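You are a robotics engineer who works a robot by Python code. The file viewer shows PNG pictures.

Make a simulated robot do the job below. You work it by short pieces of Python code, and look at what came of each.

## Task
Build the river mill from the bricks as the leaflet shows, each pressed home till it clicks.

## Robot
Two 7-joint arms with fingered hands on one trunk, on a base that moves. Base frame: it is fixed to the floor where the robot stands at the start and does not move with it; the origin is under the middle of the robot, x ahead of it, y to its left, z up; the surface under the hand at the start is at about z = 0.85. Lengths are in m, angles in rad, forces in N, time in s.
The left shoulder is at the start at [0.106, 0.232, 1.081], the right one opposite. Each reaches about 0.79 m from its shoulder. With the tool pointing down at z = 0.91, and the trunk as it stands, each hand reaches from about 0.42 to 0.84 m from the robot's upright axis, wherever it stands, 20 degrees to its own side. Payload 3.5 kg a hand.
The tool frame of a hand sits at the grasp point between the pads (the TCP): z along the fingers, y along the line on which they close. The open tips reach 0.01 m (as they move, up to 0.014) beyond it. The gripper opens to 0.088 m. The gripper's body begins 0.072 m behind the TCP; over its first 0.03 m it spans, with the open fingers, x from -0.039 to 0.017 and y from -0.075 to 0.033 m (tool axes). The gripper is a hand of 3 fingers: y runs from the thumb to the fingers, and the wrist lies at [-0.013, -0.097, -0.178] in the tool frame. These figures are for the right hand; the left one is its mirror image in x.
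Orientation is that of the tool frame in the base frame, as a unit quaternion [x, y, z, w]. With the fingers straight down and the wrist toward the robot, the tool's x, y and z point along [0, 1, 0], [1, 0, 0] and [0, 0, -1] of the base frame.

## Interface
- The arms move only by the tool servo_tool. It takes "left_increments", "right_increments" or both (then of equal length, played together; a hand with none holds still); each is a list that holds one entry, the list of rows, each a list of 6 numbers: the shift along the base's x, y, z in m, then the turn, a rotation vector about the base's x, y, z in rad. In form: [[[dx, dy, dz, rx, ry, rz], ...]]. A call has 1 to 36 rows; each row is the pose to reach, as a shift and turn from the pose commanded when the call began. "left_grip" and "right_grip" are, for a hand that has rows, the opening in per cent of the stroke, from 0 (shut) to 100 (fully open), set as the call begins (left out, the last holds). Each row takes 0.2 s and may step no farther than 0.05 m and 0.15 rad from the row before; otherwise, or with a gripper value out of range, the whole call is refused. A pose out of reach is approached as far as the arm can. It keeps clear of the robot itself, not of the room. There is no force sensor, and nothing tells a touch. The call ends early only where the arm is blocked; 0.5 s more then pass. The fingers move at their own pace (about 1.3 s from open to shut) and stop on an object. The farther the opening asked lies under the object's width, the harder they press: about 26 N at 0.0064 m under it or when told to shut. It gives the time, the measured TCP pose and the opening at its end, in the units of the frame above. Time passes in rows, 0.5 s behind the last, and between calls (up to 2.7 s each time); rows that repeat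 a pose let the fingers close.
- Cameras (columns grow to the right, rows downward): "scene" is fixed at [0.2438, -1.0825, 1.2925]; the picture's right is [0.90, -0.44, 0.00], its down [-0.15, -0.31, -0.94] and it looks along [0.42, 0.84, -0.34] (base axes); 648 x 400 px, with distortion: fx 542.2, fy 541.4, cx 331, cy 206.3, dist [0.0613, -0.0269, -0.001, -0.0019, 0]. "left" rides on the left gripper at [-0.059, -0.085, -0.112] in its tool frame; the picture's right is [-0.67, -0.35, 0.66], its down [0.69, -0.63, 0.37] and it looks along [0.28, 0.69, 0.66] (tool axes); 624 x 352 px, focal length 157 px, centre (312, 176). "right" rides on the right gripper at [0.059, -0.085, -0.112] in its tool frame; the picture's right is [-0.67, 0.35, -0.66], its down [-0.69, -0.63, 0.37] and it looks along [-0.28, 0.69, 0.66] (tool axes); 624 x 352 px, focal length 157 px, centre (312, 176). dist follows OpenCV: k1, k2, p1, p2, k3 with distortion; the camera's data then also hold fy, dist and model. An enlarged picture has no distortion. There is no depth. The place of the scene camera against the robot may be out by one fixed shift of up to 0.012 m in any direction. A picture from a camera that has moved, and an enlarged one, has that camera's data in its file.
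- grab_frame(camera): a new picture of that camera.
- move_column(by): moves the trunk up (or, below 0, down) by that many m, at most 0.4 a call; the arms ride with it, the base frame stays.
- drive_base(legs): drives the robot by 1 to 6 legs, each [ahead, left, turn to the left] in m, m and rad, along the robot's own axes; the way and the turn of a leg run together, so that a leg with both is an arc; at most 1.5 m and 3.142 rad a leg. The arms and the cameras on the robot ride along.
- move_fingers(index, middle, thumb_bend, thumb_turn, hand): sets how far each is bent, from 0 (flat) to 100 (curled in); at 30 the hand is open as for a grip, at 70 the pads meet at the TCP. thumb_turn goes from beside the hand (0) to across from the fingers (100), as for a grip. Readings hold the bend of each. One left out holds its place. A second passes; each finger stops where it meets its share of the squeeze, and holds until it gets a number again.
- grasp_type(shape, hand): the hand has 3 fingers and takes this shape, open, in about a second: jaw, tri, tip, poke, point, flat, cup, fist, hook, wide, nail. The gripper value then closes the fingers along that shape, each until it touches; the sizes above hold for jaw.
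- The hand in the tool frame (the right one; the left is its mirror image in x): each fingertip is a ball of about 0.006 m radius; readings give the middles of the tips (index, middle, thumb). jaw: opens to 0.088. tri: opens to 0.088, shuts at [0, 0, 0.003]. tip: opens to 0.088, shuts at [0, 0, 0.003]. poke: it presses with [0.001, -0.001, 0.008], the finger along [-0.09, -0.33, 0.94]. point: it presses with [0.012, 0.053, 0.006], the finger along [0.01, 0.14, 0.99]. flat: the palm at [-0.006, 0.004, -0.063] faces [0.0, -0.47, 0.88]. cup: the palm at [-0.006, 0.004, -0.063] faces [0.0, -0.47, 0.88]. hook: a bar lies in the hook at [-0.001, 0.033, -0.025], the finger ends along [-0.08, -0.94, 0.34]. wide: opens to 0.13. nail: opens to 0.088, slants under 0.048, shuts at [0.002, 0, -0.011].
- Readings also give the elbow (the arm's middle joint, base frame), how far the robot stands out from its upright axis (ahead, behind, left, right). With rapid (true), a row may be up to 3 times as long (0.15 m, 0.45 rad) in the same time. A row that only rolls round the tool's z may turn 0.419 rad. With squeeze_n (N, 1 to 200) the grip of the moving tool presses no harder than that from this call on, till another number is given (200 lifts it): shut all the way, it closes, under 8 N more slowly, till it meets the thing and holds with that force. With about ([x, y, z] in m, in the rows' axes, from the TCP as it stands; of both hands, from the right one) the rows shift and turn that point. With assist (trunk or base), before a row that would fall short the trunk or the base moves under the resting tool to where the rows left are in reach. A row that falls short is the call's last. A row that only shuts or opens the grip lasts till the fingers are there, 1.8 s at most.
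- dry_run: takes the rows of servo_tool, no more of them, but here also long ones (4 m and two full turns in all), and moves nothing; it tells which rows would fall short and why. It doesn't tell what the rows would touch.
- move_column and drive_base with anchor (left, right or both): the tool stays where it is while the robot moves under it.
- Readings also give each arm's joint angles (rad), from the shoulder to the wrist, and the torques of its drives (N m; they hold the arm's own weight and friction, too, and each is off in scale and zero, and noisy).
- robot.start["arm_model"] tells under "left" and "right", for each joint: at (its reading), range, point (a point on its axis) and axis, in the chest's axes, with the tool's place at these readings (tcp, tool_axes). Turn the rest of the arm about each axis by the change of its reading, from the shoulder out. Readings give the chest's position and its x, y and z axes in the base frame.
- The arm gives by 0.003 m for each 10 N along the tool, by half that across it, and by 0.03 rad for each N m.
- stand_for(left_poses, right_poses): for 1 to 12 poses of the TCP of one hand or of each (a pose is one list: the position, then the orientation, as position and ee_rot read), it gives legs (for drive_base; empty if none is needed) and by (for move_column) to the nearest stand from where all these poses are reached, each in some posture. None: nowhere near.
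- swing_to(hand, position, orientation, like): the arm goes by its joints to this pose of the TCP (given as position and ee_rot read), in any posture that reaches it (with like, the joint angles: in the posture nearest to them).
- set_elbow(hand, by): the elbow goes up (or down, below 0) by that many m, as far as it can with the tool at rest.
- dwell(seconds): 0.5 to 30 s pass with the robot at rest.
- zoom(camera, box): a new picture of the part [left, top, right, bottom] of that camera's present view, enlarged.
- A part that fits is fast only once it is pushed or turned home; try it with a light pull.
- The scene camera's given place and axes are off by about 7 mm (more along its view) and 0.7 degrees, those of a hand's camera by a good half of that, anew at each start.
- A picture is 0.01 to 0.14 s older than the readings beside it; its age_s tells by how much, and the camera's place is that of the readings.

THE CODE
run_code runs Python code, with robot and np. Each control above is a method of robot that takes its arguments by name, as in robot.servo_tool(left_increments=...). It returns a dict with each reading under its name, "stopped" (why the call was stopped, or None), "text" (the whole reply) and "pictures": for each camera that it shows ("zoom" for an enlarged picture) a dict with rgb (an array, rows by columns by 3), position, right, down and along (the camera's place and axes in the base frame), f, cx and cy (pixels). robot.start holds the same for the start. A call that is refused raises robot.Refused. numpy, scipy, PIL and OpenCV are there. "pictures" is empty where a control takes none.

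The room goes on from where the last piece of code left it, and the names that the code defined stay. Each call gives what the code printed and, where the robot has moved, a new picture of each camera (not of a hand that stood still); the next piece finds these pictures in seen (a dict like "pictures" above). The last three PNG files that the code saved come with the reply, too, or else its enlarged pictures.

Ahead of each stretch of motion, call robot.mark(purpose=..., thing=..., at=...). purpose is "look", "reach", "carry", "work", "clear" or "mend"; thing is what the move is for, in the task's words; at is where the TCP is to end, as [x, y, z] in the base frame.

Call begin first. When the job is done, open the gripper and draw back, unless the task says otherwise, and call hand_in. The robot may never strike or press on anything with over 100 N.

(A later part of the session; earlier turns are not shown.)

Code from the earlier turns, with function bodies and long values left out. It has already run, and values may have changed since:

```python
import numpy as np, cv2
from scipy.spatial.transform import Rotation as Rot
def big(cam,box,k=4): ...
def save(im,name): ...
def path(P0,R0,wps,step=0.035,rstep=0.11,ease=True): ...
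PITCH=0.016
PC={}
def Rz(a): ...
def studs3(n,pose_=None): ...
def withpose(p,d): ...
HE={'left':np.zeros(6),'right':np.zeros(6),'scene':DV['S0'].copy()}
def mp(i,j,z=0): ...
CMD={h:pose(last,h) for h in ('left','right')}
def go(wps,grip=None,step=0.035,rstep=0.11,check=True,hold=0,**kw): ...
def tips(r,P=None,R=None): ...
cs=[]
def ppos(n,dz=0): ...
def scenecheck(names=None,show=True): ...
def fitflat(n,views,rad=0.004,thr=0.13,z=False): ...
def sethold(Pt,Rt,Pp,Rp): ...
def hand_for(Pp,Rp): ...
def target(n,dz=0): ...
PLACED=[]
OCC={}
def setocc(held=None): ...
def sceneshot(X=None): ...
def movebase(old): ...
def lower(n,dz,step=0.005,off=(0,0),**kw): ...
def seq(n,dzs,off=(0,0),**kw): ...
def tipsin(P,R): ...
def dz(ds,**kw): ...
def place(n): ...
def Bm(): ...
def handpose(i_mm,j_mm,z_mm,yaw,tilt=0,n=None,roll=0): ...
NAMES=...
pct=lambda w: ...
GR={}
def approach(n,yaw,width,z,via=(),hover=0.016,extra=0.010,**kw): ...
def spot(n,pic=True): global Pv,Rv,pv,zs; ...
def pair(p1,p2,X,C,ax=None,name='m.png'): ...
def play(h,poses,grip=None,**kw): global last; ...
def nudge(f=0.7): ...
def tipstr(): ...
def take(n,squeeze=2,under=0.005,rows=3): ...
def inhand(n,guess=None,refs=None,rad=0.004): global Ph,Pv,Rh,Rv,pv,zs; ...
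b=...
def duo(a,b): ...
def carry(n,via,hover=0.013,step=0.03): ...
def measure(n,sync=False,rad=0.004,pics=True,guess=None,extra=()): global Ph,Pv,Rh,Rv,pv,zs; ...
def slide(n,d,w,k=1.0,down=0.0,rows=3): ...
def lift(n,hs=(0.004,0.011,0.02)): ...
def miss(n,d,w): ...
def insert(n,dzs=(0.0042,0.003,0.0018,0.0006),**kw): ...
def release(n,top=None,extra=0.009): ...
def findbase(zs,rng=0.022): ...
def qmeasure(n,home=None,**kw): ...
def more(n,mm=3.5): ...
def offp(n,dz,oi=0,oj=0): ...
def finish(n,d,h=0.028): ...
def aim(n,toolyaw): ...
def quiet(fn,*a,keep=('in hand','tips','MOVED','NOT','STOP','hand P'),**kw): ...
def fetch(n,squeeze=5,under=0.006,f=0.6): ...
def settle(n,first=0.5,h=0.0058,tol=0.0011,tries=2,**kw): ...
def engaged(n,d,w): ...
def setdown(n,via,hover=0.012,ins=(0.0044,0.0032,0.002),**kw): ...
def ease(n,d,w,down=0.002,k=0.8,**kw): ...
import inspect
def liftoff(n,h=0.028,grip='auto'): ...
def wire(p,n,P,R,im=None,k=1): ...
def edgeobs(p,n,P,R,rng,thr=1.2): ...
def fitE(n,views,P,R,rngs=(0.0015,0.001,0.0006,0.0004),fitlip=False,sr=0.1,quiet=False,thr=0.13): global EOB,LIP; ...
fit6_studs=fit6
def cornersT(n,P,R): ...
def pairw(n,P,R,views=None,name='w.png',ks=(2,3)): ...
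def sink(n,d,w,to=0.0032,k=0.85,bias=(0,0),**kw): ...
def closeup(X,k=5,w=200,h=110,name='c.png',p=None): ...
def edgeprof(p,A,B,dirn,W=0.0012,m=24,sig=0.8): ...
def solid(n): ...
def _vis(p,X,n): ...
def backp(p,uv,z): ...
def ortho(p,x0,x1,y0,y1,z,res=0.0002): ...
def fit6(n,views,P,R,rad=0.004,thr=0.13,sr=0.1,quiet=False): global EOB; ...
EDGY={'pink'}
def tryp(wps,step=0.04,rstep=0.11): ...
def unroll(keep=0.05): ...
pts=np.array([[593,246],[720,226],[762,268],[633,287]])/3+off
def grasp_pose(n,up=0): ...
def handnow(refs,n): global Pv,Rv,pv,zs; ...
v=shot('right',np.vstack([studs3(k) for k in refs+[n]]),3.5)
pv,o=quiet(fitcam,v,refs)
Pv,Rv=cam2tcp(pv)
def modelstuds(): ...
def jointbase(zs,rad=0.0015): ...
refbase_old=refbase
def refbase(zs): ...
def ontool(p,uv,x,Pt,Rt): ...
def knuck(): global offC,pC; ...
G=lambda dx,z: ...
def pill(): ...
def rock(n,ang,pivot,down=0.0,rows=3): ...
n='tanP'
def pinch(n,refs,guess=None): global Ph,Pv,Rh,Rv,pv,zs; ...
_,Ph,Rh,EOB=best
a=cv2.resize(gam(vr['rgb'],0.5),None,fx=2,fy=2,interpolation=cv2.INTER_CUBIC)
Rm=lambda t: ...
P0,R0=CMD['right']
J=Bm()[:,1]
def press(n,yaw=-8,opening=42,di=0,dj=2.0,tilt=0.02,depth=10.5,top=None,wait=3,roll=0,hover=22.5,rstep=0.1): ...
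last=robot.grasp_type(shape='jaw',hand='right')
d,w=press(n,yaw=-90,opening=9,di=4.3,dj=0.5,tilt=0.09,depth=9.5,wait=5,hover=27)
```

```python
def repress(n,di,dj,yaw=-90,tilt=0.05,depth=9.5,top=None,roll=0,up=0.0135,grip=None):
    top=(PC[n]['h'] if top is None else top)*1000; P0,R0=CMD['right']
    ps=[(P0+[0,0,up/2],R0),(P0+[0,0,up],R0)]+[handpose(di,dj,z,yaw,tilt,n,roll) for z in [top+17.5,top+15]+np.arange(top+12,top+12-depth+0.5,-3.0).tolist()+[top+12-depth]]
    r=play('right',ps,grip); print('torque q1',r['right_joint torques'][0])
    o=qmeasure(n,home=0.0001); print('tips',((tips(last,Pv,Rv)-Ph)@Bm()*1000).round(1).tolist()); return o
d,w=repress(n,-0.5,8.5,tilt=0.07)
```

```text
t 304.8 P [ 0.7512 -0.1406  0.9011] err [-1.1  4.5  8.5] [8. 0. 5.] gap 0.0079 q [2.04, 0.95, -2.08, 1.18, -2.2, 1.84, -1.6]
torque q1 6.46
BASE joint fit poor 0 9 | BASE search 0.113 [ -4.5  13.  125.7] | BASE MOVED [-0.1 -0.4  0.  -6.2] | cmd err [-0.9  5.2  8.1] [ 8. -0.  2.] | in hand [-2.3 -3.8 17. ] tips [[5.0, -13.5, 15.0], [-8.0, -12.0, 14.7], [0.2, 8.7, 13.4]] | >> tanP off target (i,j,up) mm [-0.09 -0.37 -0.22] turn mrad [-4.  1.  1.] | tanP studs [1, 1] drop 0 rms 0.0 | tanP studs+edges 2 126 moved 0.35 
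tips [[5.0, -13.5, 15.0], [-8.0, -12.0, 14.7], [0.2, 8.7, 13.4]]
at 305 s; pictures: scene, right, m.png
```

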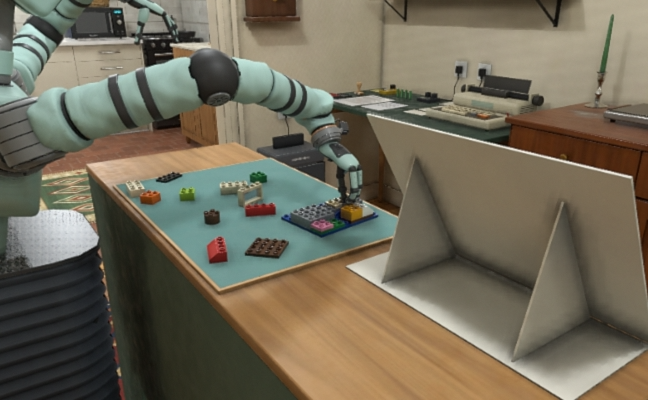

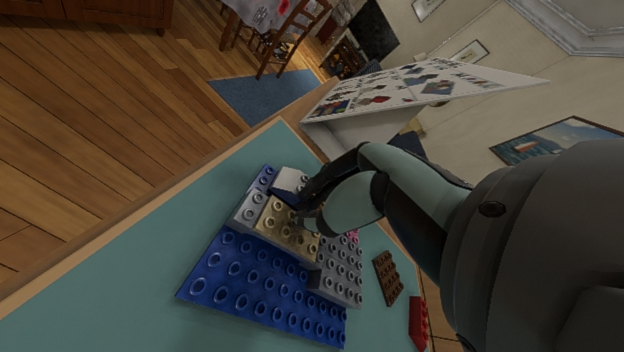

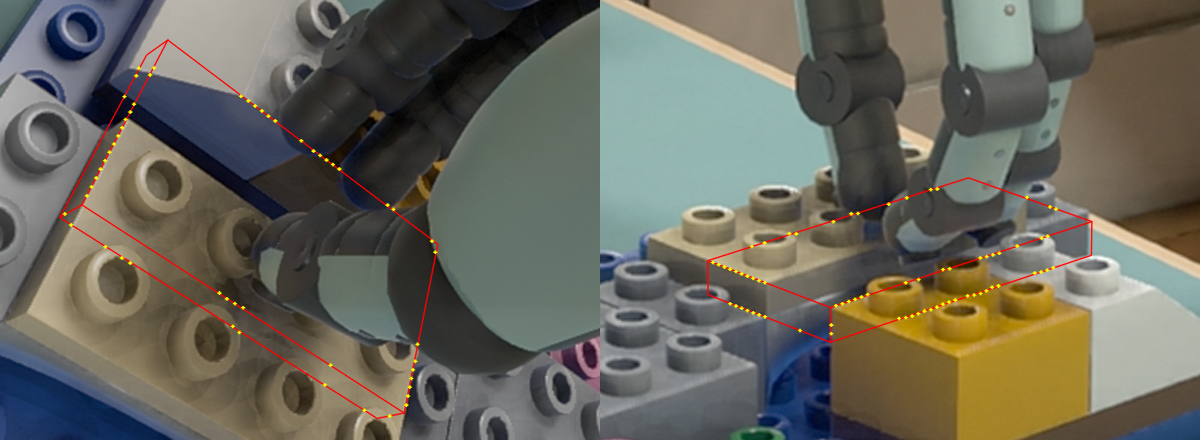

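```python
def research(zs,shifts=None):
    """try neighbouring grid places for the base plate and keep the one that explains most studs"""
    b0=PC['base']['pose'].copy(); keepP={k:PC[k]['pose'].copy() for k in PLACED}; res=[]
    for di,dj in shifts or [(a,b) for a in (-1,0,1) for b in (-2,-1,0,1,2)]:
        for k in PLACED: PC[k]['pose']=keepP[k].copy()
        PC['base']['pose']=b0+np.r_[Rz(b0[3])@np.array([di,dj,0])*PITCH,0]; movebase(b0)
        OCC.clear(); OCC.update({k:(PC[k]['pose'][:3],Rz(PC[k]['pose'][3])) for k in PLACED})
        x,k_,rms=jointbase(zs,0.002); res.append((k_ if x is not None and rms<0.6 else 0,di,dj,x))
    res.sort(key=lambda t:-t[0]); print([r_[:3] for r_ in res[:4]])
    for k in PLACED: PC[k]['pose']=keepP[k].copy()
    PC['base']['pose']=res[0][3] if res[0][0] else b0; movebase(b0); return res[0][0]
zs=sceneshot(); research(zs); print(PC['base']['pose'],np.degrees(PC['base']['pose'][3]))
d,w=qmeasure(n,home=0.0003); print(tipstr(),last['right_joint torques'])
```

```text
[(33, 0, 1), (23, -1, 1), (21, 0, 0), (21, 1, 1)]
[ 0.71340251 -0.13035659  0.85813154  0.27442942] 15.723647761056913
cmd err [-1.   5.3  8.1] [ 8. -0.  4.] | in hand [ -4.2 -19.9  15.9] tips [[5.1, -29.7, 14.9], [-7.9, -28.2, 14.6], [0.2, -7.4, 13.3]] | >> tanP off target (i,j,up) mm [-0.12 -0.16 -0.09] turn mrad [ 3. -3.  3.] | tanP studs [5, 3] drop 0 rms 0.25 | tanP studs+edges 8 240 moved 0.12 
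[[4.3, 9.9, 2.8], [-8.8, 9.9, 3.1], [-3.1, -11.7, 3.1]] [6.46, 5.35, -1.06, -3.03, -0.93, -0.28, 0.07]
at 305 s; pictures: m.png
```

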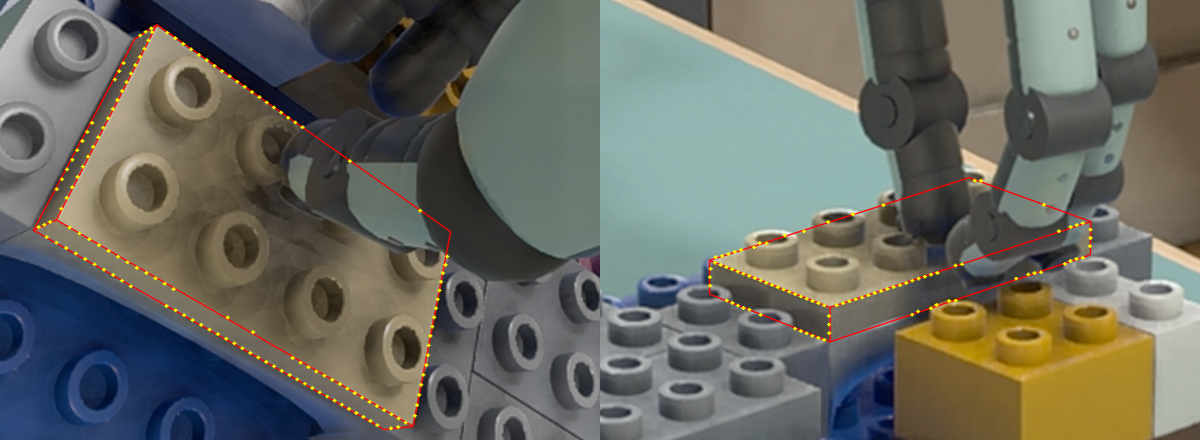

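```python
def liftoff(n,h=0.030,follow=True):
    robot.mark(purpose='clear',thing=NAMES[n],at=(CMD['right'][0]+[0,0,h]).tolist())
    t=np.array(last['right_fingertips']); f=t[:2,1].mean(); sep=f-t[2,1]-0.0123; mid=(f+t[2,1])/2+0.0004
    P0,R0=CMD['right']; e=Pv-P0; sh=(np.r_[e[:2],0]*0.7+R0[:,1]*mid*0.8) if follow else np.zeros(3); L=max(e[2],0.004)
    play('right',[(P0+sh*k+[0,0,z],R0) for k,z in ((0.3,0.4*L),(0.7,0.75*L),(1,1.05*L),(1,L+0.004),(1,L+0.011),(1,max(h,L+0.02)))],max(2,pct(sep)) if follow else None)
    d,w=qmeasure(n,home=0); ok=abs(d[2])<0.00017 and np.abs(w).max()<0.012
    if ok: place(n); print(n,'HOME')
    else: print('NOT HOME')
    return ok
def refbase(zs):
    old=PC['base']['pose'].copy(); x,k,rms=jointbase(zs)
    if x is None or k<9 or rms>0.6:
        print('BASE joint fit poor',k,rms); extra={q:OCC[q] for q in OCC if q not in PLACED}
        refbase_old(zs); research(zs); OCC.update({q:(PC[q]['pose'][:3],Rz(PC[q]['pose'][3])) for q in PLACED}); OCC.update(extra)
        print('BASE NOW',((PC['base']['pose']-old)*1000).round(1)); return
    d=x-old
    if np.linalg.norm(d[:2])>0.00025 or abs(d[3])>0.003:
        PC['base']['pose']=x; print('BASE MOVED',(d*1000).round(1),k); movebase(old)
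        for q in PLACED:
            if q in OCC: OCC[q]=(PC[q]['pose'][:3],Rz(PC[q]['pose'][3]))
ok=liftoff(n,h=0.036); print(PC['base']['pose'])
```

```text
t 306.5 P [ 0.7509 -0.1438  0.9285] err [-0.6 -2.8 -0.1] [-0.  1.  3.] gap 0.0092 q [2.11, 0.95, -2.11, 1.18, -2.2, 1.89, -1.66]
BASE joint fit poor 2 9 | BASE search 0.205 [ 10.2 -11.5 -20.9] | BASE MOVED [-0.1 -0.1  0.  -2.7] | BASE NOW [ 10.2 -11.6   0.  -24.2] | cmd err [-0.3 -0.3 -0.4] [-2.  2.  0.] | in hand [ 4.5 -9.7 43.9] tips [[-0.4, -17.8, 42.0], [-15.5, -16.3, 42.5], [-3.5, 4.2, 41.1]] | >> tanP off target (i,j,up) mm [-0.05 -0.15 -0.04] turn mrad [ 3. -1.  1.] | tanP studs [7, 8] drop 0 rms 0.09 | tanP studs+edges 15 273 moved 0.2 
tanP HOME
[ 0.72355507 -0.14192138  0.85813154  0.25021074]
at 307 s; pictures: scene, right, m.png
```

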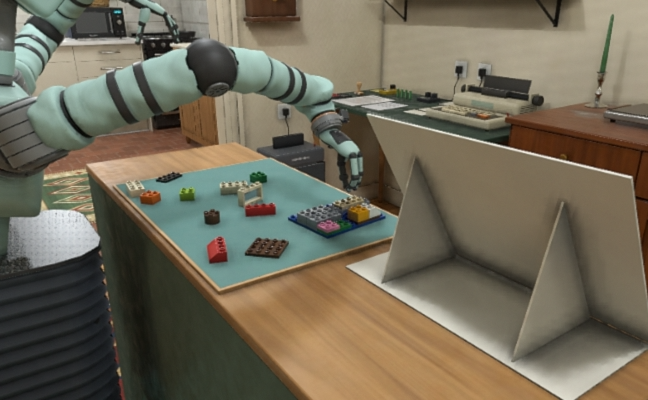

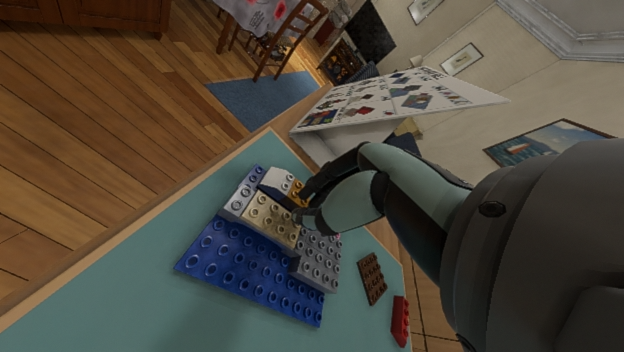

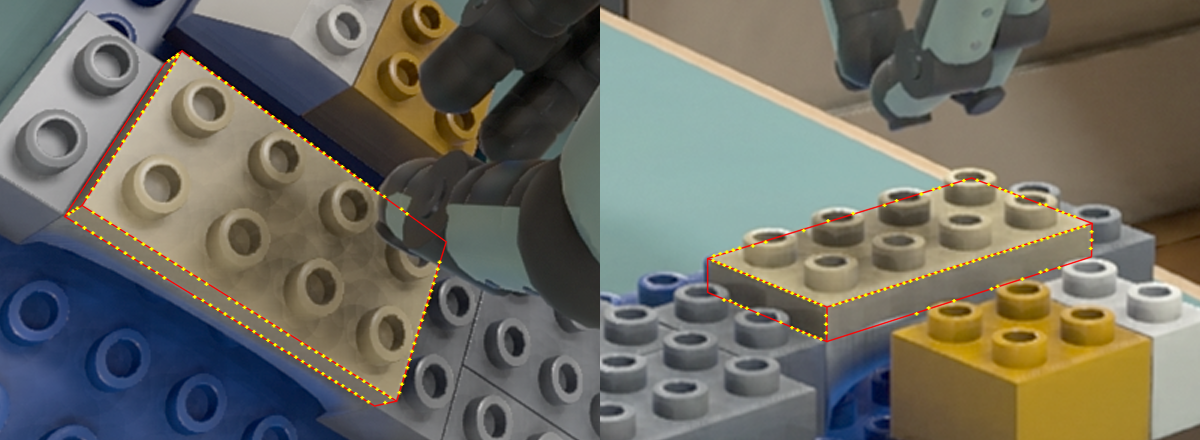

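```python
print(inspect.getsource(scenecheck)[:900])
old=PC['creamB']['pose'].copy(); PC['creamB']['pose'][:2]+=0.014*np.array([np.cos(np.radians(-12.4)),np.sin(np.radians(-12.4))])
setocc(); OCC.pop('creamB'); fitflat('creamB',[sceneshot(ppos('creamB',0.01))],rad=0.005); print(PC['creamB']['pose']-old)
scenecheck()
v=withpose(big('scene',[100,150,420,300],3),HE['scene']); a=ortho(v,0.30,0.90,-0.36,0.36,0.8581,res=0.0008)
st=dict(robot.start['pictures']['scene']); st['cam']='scene'; b=ortho(withpose(st,HE['scene']),0.30,0.90,-0.36,0.36,0.8581,res=0.0008)
cs=[mp(i,j,-0.0064) for i,j in ((0,0),(10,0),(10,8),(0,8))]; pts=np.array([[(0.36-c[1])/0.0008,(0.90-c[0])/0.0008] for c in cs]).astype(np.int32)
for im in (a,b): cv2.polylines(im,[pts],True,(255,0,0),1)
save(np.hstack([a[:450,300:],b[:450,300:]]),'o.png')
```

```text
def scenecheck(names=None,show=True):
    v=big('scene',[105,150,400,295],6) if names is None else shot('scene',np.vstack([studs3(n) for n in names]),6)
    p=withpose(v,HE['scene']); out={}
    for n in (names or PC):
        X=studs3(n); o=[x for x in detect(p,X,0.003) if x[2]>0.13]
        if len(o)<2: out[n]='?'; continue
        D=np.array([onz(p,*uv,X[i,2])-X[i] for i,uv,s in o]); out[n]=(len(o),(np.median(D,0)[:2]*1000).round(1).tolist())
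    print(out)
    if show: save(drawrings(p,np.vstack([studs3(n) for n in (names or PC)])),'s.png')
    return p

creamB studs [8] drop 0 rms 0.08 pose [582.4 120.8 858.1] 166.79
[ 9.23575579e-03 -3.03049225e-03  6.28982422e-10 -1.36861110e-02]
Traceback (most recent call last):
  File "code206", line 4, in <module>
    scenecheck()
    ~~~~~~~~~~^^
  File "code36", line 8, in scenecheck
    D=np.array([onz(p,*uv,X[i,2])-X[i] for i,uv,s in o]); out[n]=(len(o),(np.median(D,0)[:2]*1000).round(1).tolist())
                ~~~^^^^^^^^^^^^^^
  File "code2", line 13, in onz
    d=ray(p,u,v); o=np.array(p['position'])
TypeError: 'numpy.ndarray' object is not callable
at 307 s; pictures: 1928_zoom.png, 1929_zoom.png, 1930_zoom.png
```

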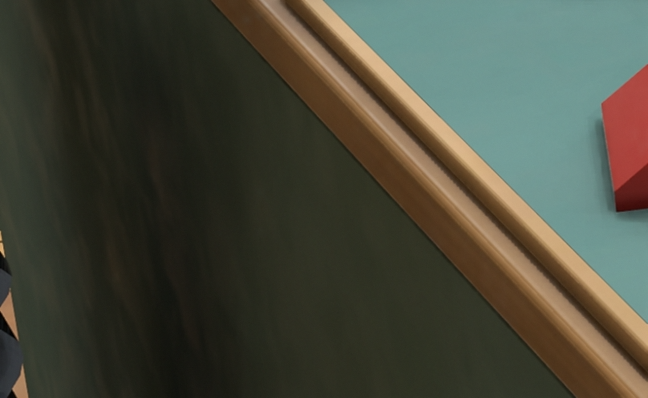

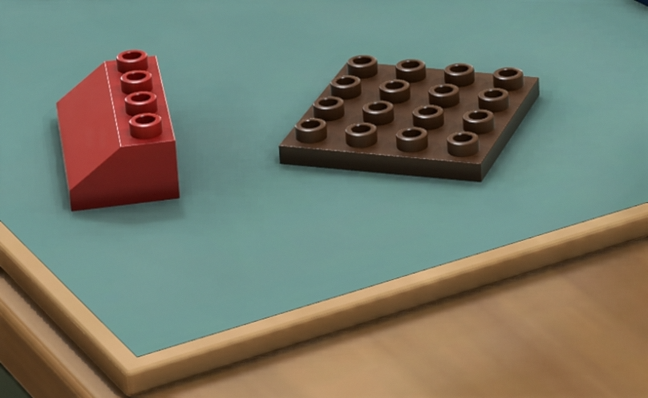

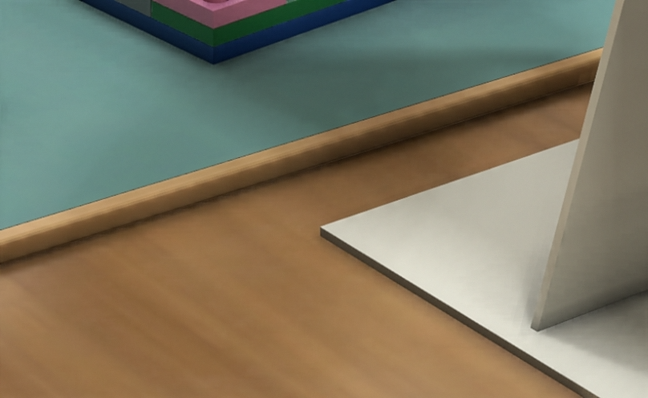

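```python
def onz(p,u,v,z): return backp(p,(u,v),z)
scenecheck(show=False)
v=withpose(big('scene',[100,150,420,300],3),HE['scene']); a=ortho(v,0.30,0.90,-0.36,0.36,0.8581,res=0.0008)
st=dict(robot.start['pictures']['scene']); st['cam']='scene'; b=ortho(withpose(st,HE['scene']),0.30,0.90,-0.36,0.36,0.8581,res=0.0008)
cs=[mp(i,j,-0.0064) for i,j in ((0,0),(10,0),(10,8),(0,8))]; pts=np.array([[(0.36-c[1])/0.0008,(0.90-c[0])/0.0008] for c in cs]).astype(np.int32)
for im in (a,b): cv2.polylines(im,[pts],True,(255,0,0),1)
save(np.hstack([a[:450,300:],b[:450,300:]]),'o.png')
```

```text
{'base': (4, [0.1, 0.1]), 'greenP': (4, [0.1, 0.1]), 'brownP': '?', 'blackP': (8, [0.0, 0.1]), 'tanP': (8, [0.2, 0.3]), 'pink': (4, [0.1, 0.1]), 'brown44': (16, [0.1, -0.1]), 'creamA': (8, [0.1, 0.1]), 'creamB': (8, [-0.1, -0.3]), 'greyA': (8, [0.1, 0.2]), 'greyB': (8, [0.0, 0.1]), 'orange': (4, [0.1, 0.2]), 'lime': (4, [0.0, -0.0]), 'green': (4, [0.0, -0.1]), 'yellow': (4, [0.0, 0.1]), 'round': (4, [-0.0, -0.2]), 'window': (4, [-0.0, -0.3]), 'arch': (3, [0.2, 0.1]), 'redA': (4, [-0.1, -0.6]), 'redB': (4, [0.1, 0.0]), 'white': (2, [0.1, 0.3])}
at 307 s; pictures: o.png
```

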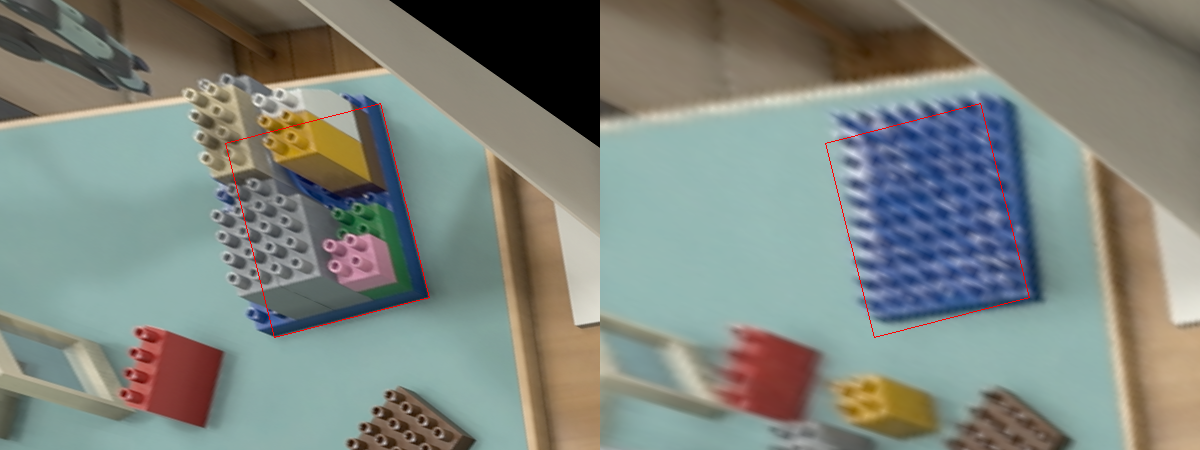

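```python
n='window'; setocc(); OCC.pop('redA'); fitflat('redA',[sceneshot(ppos('redA',0.01))],rad=0.002)
r=approach(n,-61,0.016,0.0380,via=[(np.array([0.71,-0.10,0.945]),-76)],hover=0.018,extra=0.012,dx=0.0013,dy=0.0004)
if r and not r.get('bad'): spot(n); closeup(ppos(n,0.03),k=4,w=260,h=170,p=zs)
```

```text
redA studs [4] drop 0 rms 0.12 pose [592.2 -37.1 858.1] 165.83
t 308.6 P [0.5989 0.0323 0.9153] err [ 3.1 -0.9  1.2] [-3.  3.  6.] gap 0.0261 q [2.22, 0.9, -1.92, 1.91, -2.23, 1.98, -1.25]
right fit {'creamB': 8, 'round': 4, 'window': 2} drop 0 rms 0.32 d [ 0.1  0.  -0.7 -1.3  1.2  0.2]
window studs [2, 2] drop 0 rms 0.12 pose [594.6  32.9 858.1] -151.27
hand P [597.6  32.8 915. ] yaw -61.07 tilt mrad [-3.8  2.8] | cmd err [ 1.8 -0.4  0.8] [-4.  3.  3.]
tips vs piece (tool x,y,-up) [[7.3, 21.5, -53.8], [-7.4, 20.9, -53.5], [1.9, -18.4, -54.9]]
at 309 s; pictures: scene, right, m.png, c.png
```

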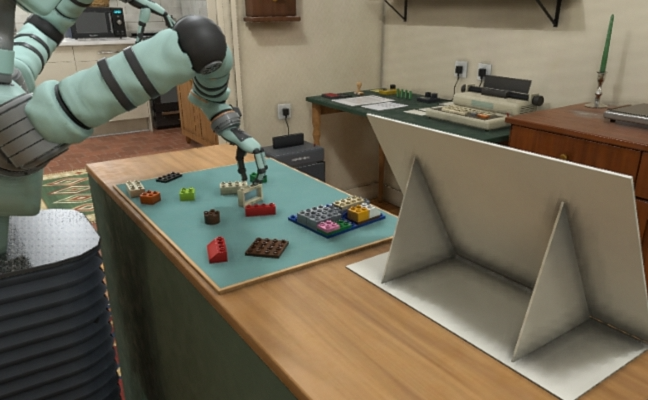

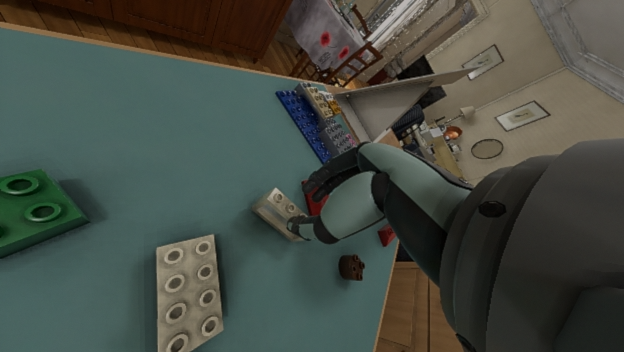

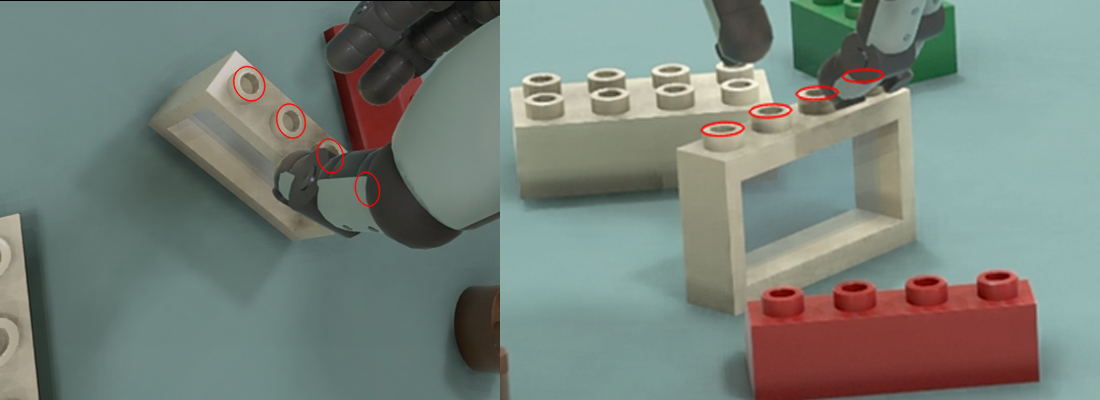

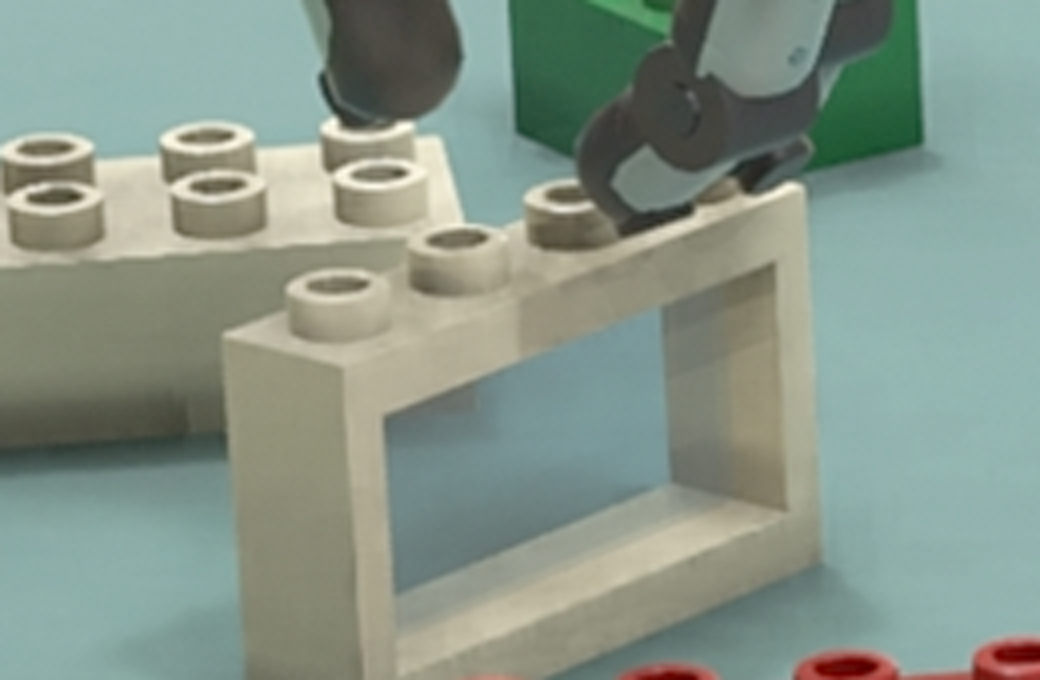

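```python
GR[n].update(z=0.0374,tilt=0.04,dy=0.0003); nudge(0.6); r=go([grasp_pose(n,0)],step=0.008,rstep=0.04)
refs=['creamB','round','green','redA']; handnow(refs,n); pair(pv,zs,studs3(n),ppos(n,0.03))
```

```text
t 309.6 P [0.5961 0.0314 0.8952] err [ 0.2 -1.8 -0.3] [-2.  2. -0.] gap 0.0261 q [2.19, 0.86, -1.95, 1.92, -2.27, 1.98, -1.19]

cmd err [-0.  -0.2 -0.7] tips vs piece [[6.1, 20.4, -34.5], [-8.6, 19.8, -34.2], [0.7, -19.5, -34.1]]
at 310 s; pictures: scene, right, m.png
```

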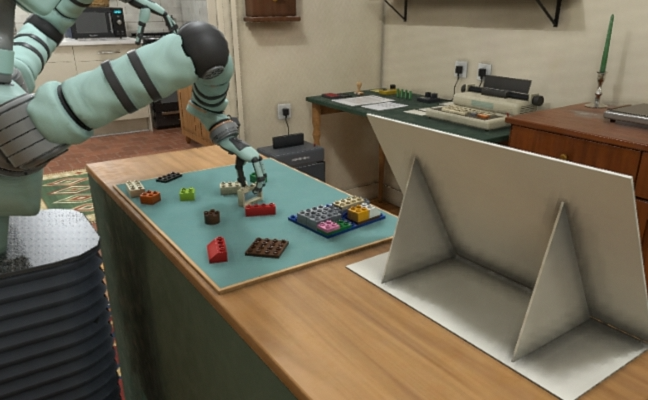

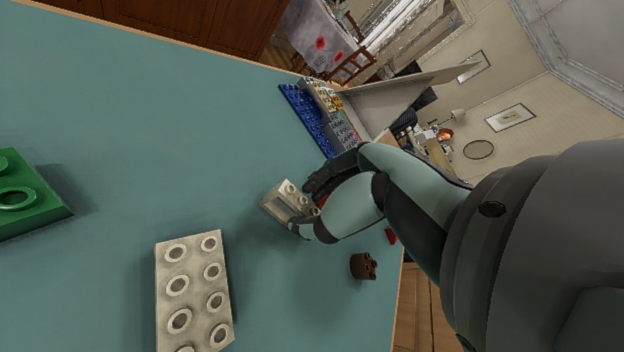

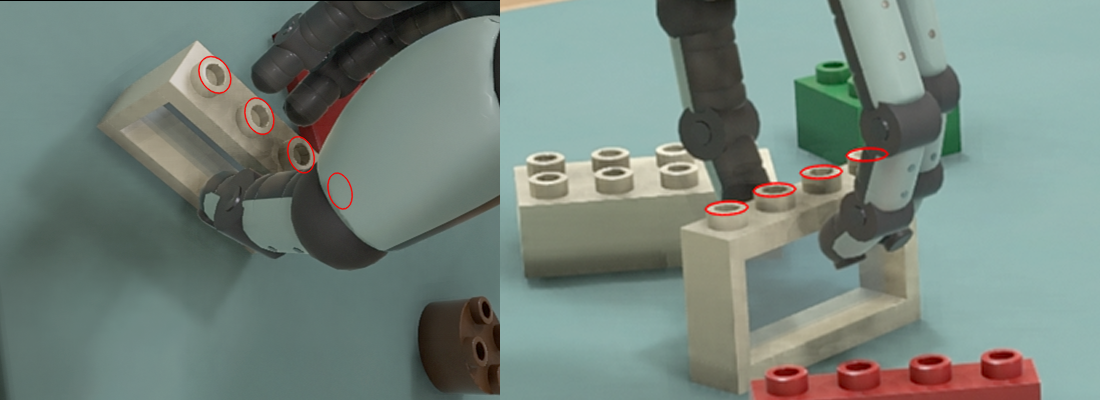

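```python
fit6_v2=fit6
def fit6(n,views,P,R,rad=0.004,thr=0.13,sr=0.1,quiet=False):
    global EOB
    if n!='window': return fit6_v2(n,views,P,R,rad=rad,thr=thr,sr=sr,quiet=quiet)
    P1,R1,k=fit6_studs(n,views,P,R,rad=rad,thr=thr,sr=0.02,quiet=True); best=None; top=P1+R1@[0,0,0.042]
    for a in (0,-0.06,0.06):
        Q=Rot.from_rotvec(a*R1[:,0]).as_matrix(); P_,R_,k2=fitE(n,views,top+Q@(P1-top),Q@R1,rngs=(0.0015,0.001,0.0006,0.0004),sr=0.3,quiet=True)
        if best is None or len(EOB)+15*k2>best[0]: best=(len(EOB)+15*k2,P_,R_,EOB,k2)
    _,P_,R_,EOB,k2=best
    if not quiet: print(n,'studs+edges',k2-len(EOB)//15,len(EOB),' P ')
    return P_,R_,k2
EDGY.add('window')
r=play('right',[CMD['right']]*3,pct(0.011),squeeze_n=5); print(tipstr())
sethold(Pv,Rv,ppos(n),Rz(PC[n]['pose'][3])); aim(n,-90)
robot.mark(purpose='carry',thing=NAMES[n],at=hand_for(*target(n))[0].tolist())
dz([0.004,0.011,0.02]); pinch(n,refs,guess=(ppos(n,0.0195),Rz(PC[n]['pose'][3]))); pairw(n,Ph+0,Rh,ks=(1.5,1.6))
```

```text
t 310.9 P [0.5961 0.0314 0.8953] err [ 0.2 -1.8 -0.2] [-2.  2. -0.] gap 0.0138 q [2.19, 0.86, -1.95, 1.92, -2.27, 1.98, -1.19]
[[4.6, 11.5, 2.7], [-9.5, 13.1, 3.1], [-0.4, -11.7, 2.7]]
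aim (2, 2.5, 0.0192, 180) off 0.2
t 312.0 P [0.5956 0.0322 0.9147] err [-0.3 -1.  -0.8] [0. 2. 2.] gap 0.0138 q [2.23, 0.88, -1.94, 1.92, -2.24, 2.0, -1.23]
[13.4, 2.93, 4.36, -2.38, -0.2, 0.13, -0.05] [[4.6, 11.5, 2.7], [-9.5, 13.1, 3.1], [-0.4, -11.7, 2.7]]

window studs+edges 5 310  P 
piece [593.4  33.3 878.2] up [11. 45.] in hand [-1.6 -1.8 36.2] tips in piece [[-5.7, 10.6, 34.5], [8.4, 12.0, 34.1], [-1.0, -12.6, 32.5]] cmd err [-0.8  0.4 -1.2]
at 312 s; pictures: scene, right, w.png
```

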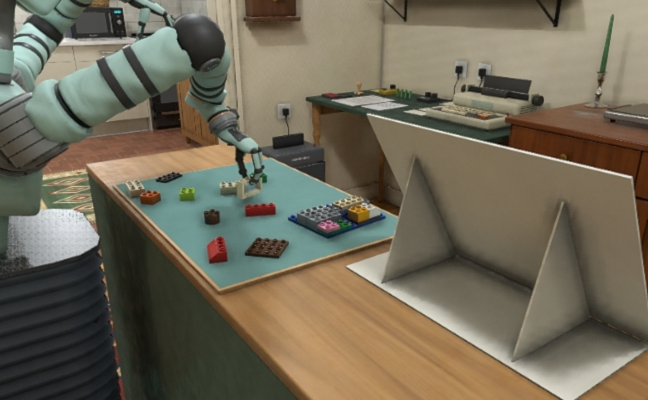

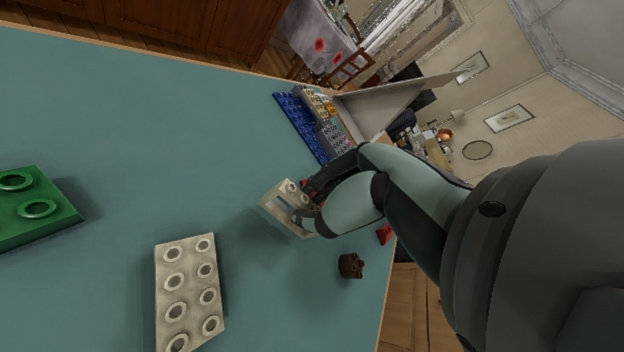

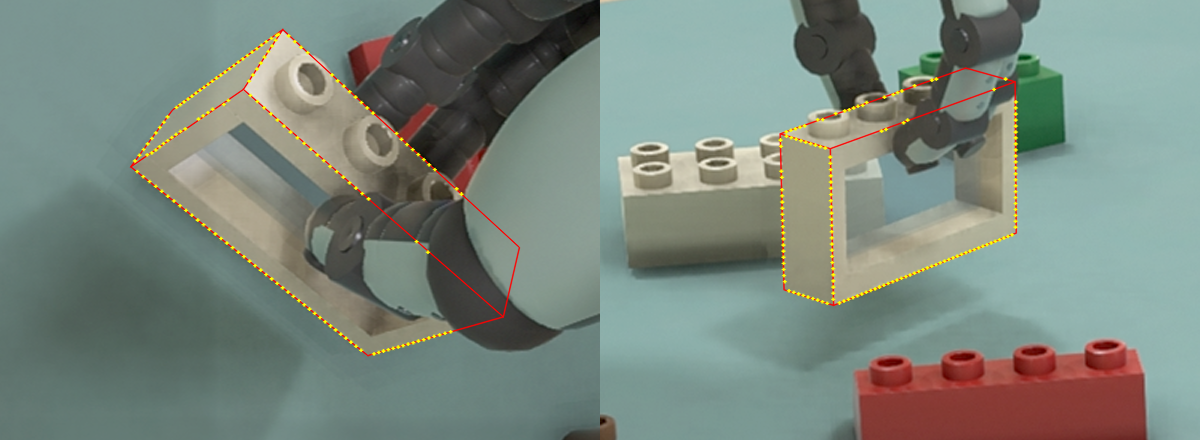

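```python
Hf=offp(n,0.012); Rm=lambda t:Rot.from_rotvec(t*Rot.from_matrix(Hf[1]@CMD['right'][1].T).as_rotvec()).as_matrix()@CMD['right'][1]
print(Hf[0])
r=go([(np.array([0.603,0.018,0.938]),Rm(0.1)),(np.array([0.66,-0.12,0.948]),Rm(0.75)),offp(n,0.026),Hf],step=0.03,rstep=0.09)
if r and not r.get('bad'): d,w=qmeasure(n)
```

```text
[ 0.68389212 -0.17562576  0.93193469]
t 314.7 P [ 0.6817 -0.1739  0.9312] err [-2.2  1.7 -0.7] [-0. -1. -0.] gap 0.0127 q [2.23, 1.23, -2.16, 1.66, -2.33, 1.89, -1.52]
BASE MOVED [ 0.2  0.2  0.  -0.4] 31 | cmd err [-1.   1.9 -0.6] [-2.  2. -2.] | in hand [-2.  -1.6 36.5] tips [[6.2, -10.3, 34.9], [-7.7, -9.7, 34.4], [3.2, 14.2, 33.7]] | >> window off target (i,j,up) mm [-1.2   1.62 11.09] turn mrad [-22.  14. -44.] | window studs+edges 4 317
at 315 s; pictures: scene, right, m.png
```

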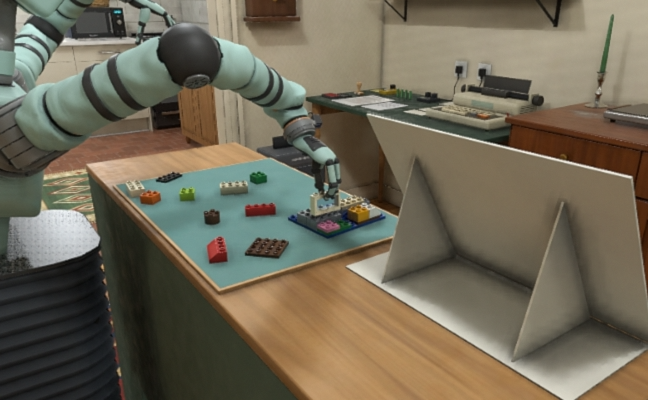

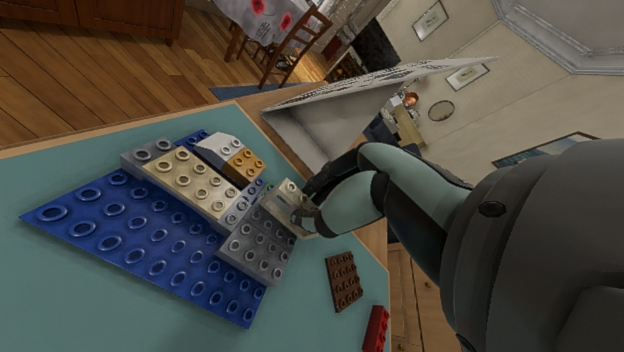

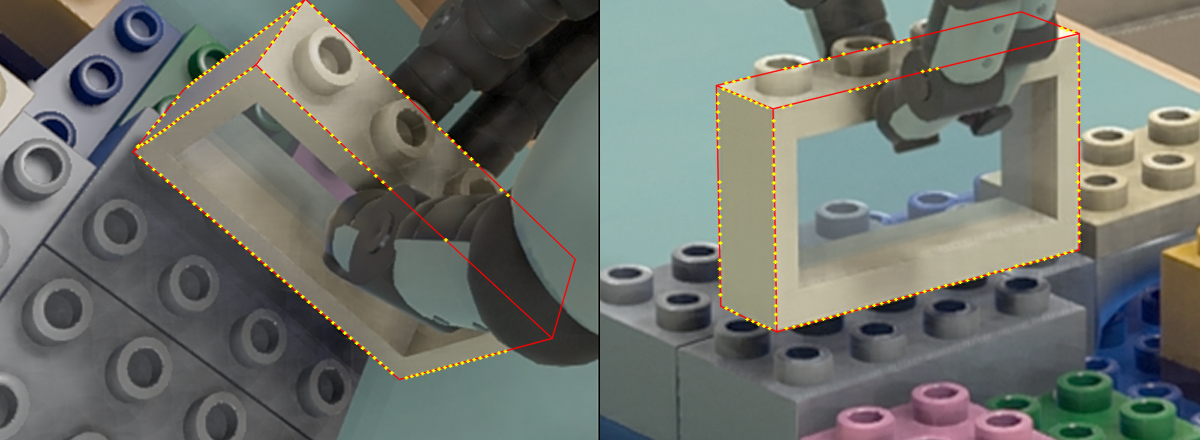

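```python
nudge(0.6); go([offp(n,0.008),offp(n,0.0052)],step=0.004,rstep=0.03,check=False); d,w=qmeasure(n)
```

```text
t 315.6 P [ 0.6851 -0.177   0.9262] err [ 1.  -1.2  0.7] [-0. -4. -2.] gap 0.0127 q [2.21, 1.26, -2.14, 1.68, -2.33, 1.83, -1.51]
cmd err [ 0.4 -0.2 -0.4] [-2. -4. -4.] | in hand [-2.  -1.6 36.5] tips [[6.1, -10.7, 34.7], [-7.8, -10.6, 34.1], [2.1, 13.7, 33.9]] | >> window off target (i,j,up) mm [ 0.47 -0.45  4.88] turn mrad [-4. -2. -6.] | window studs+edges 4 317
at 316 s; pictures: scene, right, m.png
```

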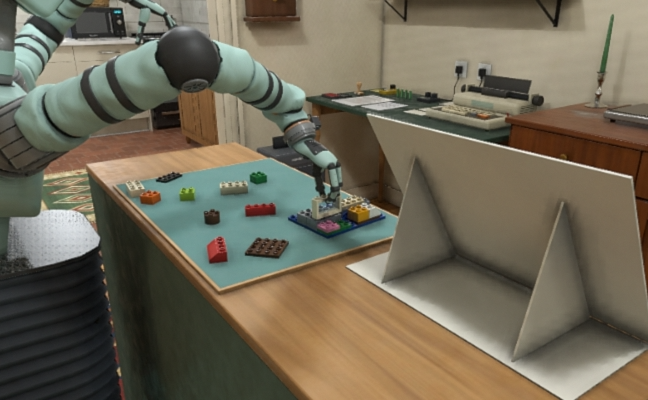

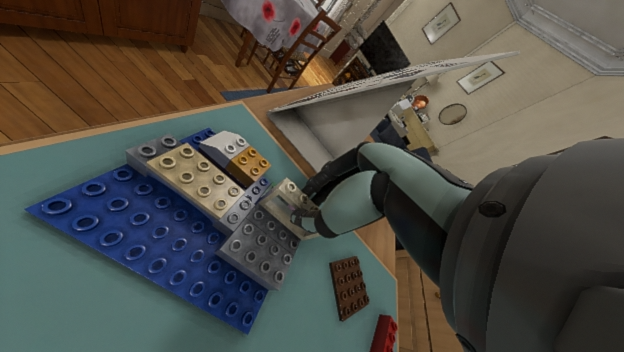

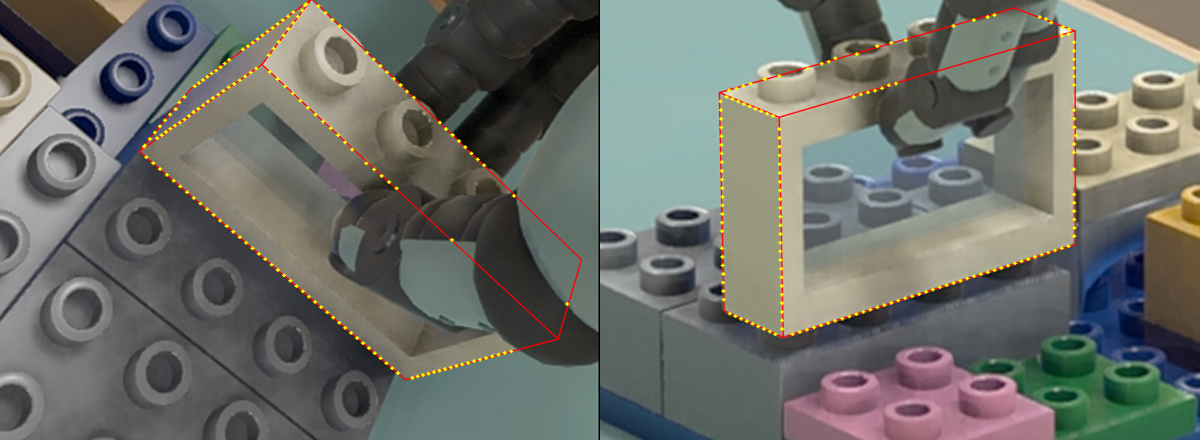

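```python
d,w=sink(n,d,w,to=0.0032,k=0.7)
```

```text
t 316.5 P [ 0.683  -0.1778  0.9239] err [-0.7 -2.2  0. ] [ 2. -7.  4.] gap 0.0112 q [2.21, 1.27, -2.14, 1.69, -2.34, 1.82, -1.5]
cmd err [-0.1 -1.   0.2] [-1. -5.  1.] | in hand [-1.5 -2.2 36.5] tips [[5.6, -11.3, 34.8], [-7.6, -11.7, 34.1], [0.5, 13.2, 33.2]] | >> window off target (i,j,up) mm [-0.01 -0.11  3.68] turn mrad [ 20. -15.   6.] | window studs+edges 4 317
at 316 s; pictures: scene, m.png
```

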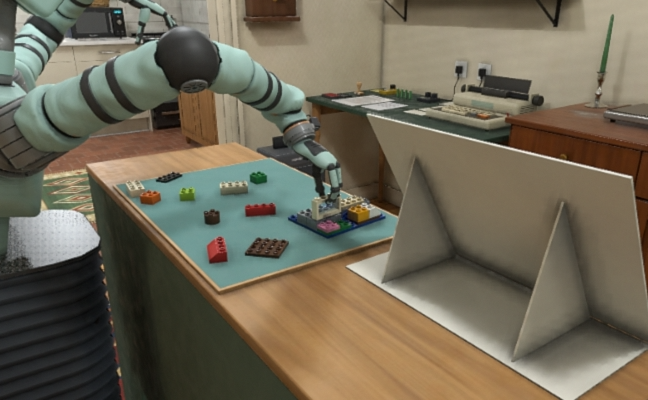

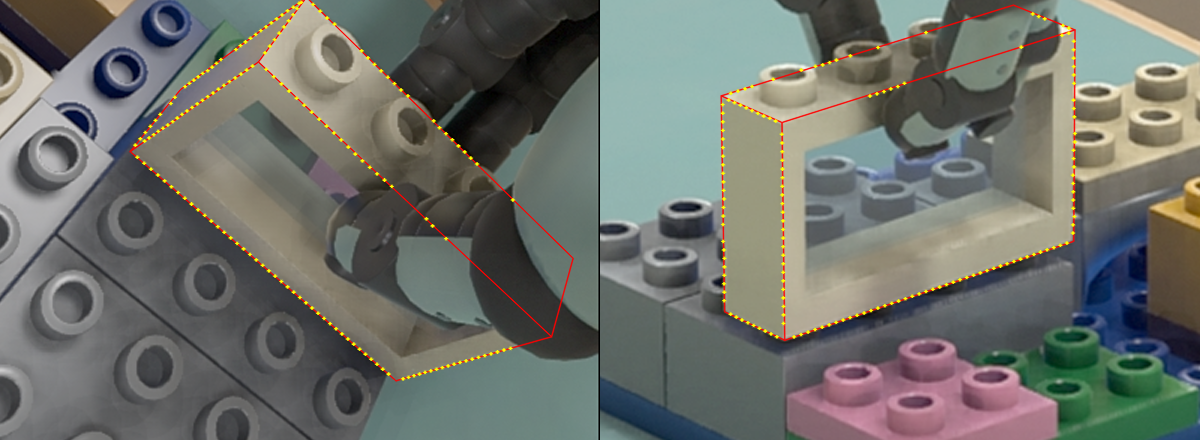

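```python
P0,R0=CMD['right']; play('right',[(P0-[0,0,0.0012]+Bm()[:,1]*0.0006,R0)])
release(n,extra=0.014); d,w=qmeasure(n,home=0.0034)
print(tryp([handpose(0,-2.15,38.4+23,-5.6,0.02,n),handpose(0,-2.15,38.4+4,-5.6,0.02,n)],rstep=0.14))
```

```text
t 317.1 P [ 0.6837 -0.1755  0.9243] err [ 0.1 -0.5  1.6] [ 2. -7.  2.] gap 0.0137 q [2.21, 1.27, -2.14, 1.69, -2.34, 1.83, -1.5]
t 319.6 P [ 0.6827 -0.1764  0.9456] err [-0.9 -1.4  0.5] [ 2. -7.  4.] gap 0.0292 q [2.26, 1.28, -2.15, 1.69, -2.33, 1.86, -1.56]
cmd err [-0.5 -1.1  0. ] [-1. -5.  1.] | in hand [-1.7 -3.  57.9] tips [[5.8, -18.6, 57.6], [-8.2, -19.9, 57.0], [-0.1, 21.3, 54.6]] | >> window off target (i,j,up) mm [-0.03 -0.18  3.42] turn mrad [-12. -11.   4.] | window studs+edges 4 333 
every row is in reach
at 320 s; pictures: scene, right, m.png
```

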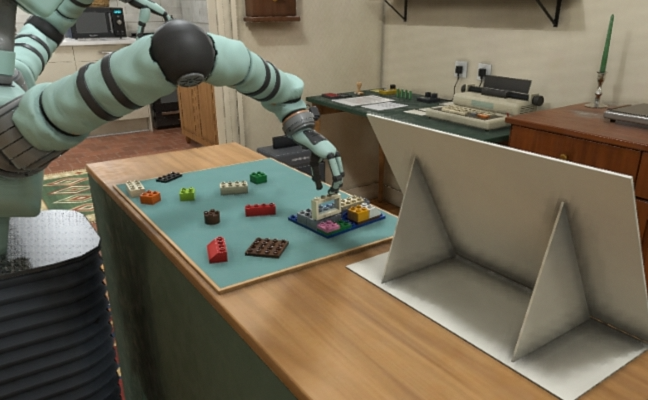

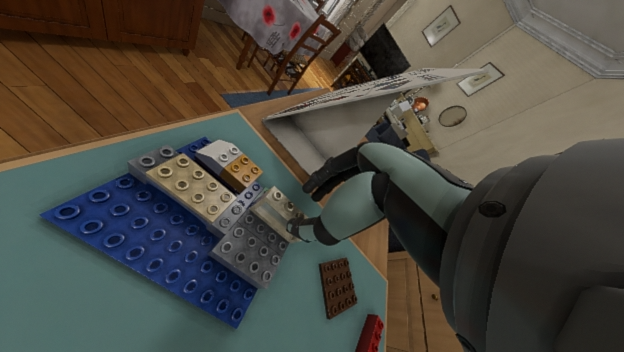

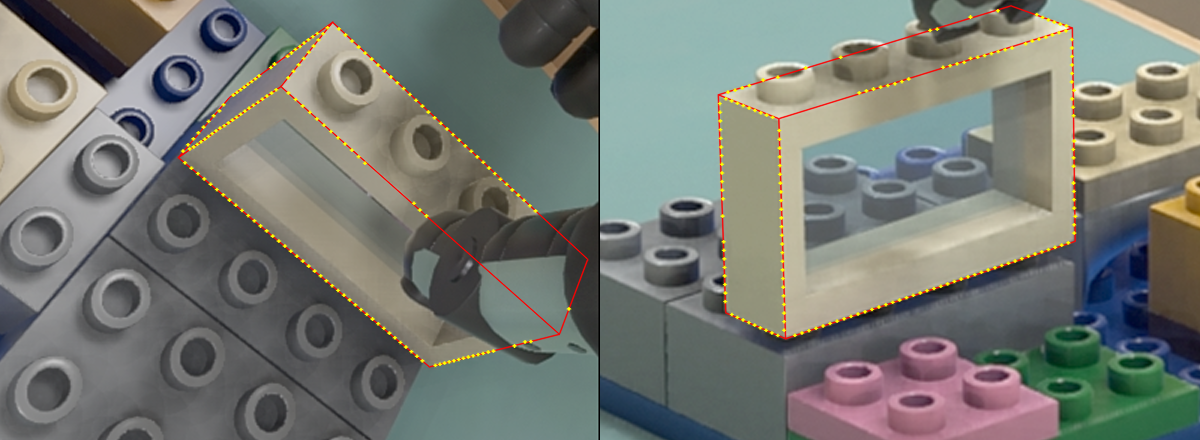

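```python
r=go([handpose(0,-2.15,38.4+27,-50,0.03,n),handpose(0,-2.15,38.4+26,-7,0.02,n),handpose(0,-2.15,38.4+21.5,-5.6,0.02,n)],grip=42,step=0.01,rstep=0.14)
d,w=qmeasure(n,home=0.0034); print(((tips(last,Pv,Rv)-Ph)@Bm()*1000).round(1).tolist(),tipstr())
```

```text
t 322.7 P [ 0.6843 -0.1815  0.9444] err [ 0.6 -2.6  0.8] [ 2. -3.  1.] gap 0.0362 q [2.17, 1.72, -2.02, 1.82, -1.87, 0.88, -2.78]
cmd err [-0.  -2.2 -0.2] [ 3. -3. -1.] | in hand [ 4.1 -1.1 56.3] tips [[24.4, -2.8, 54.1], [22.9, -15.3, 53.8], [-25.1, -1.3, 53.5]] | >> window off target (i,j,up) mm [ 0.07 -0.02  3.4 ] turn mrad [ -8. -13.   4.] | window studs+edges 7 360 
[[24.4, -2.8, 54.1], [22.9, -15.3, 53.8], [-25.1, -1.3, 53.5]] [[3.9, 24.7, 2.8], [-8.7, 24.4, 3.1], [0.5, -24.7, 2.2]]
at 323 s; pictures: scene, right, m.png
```

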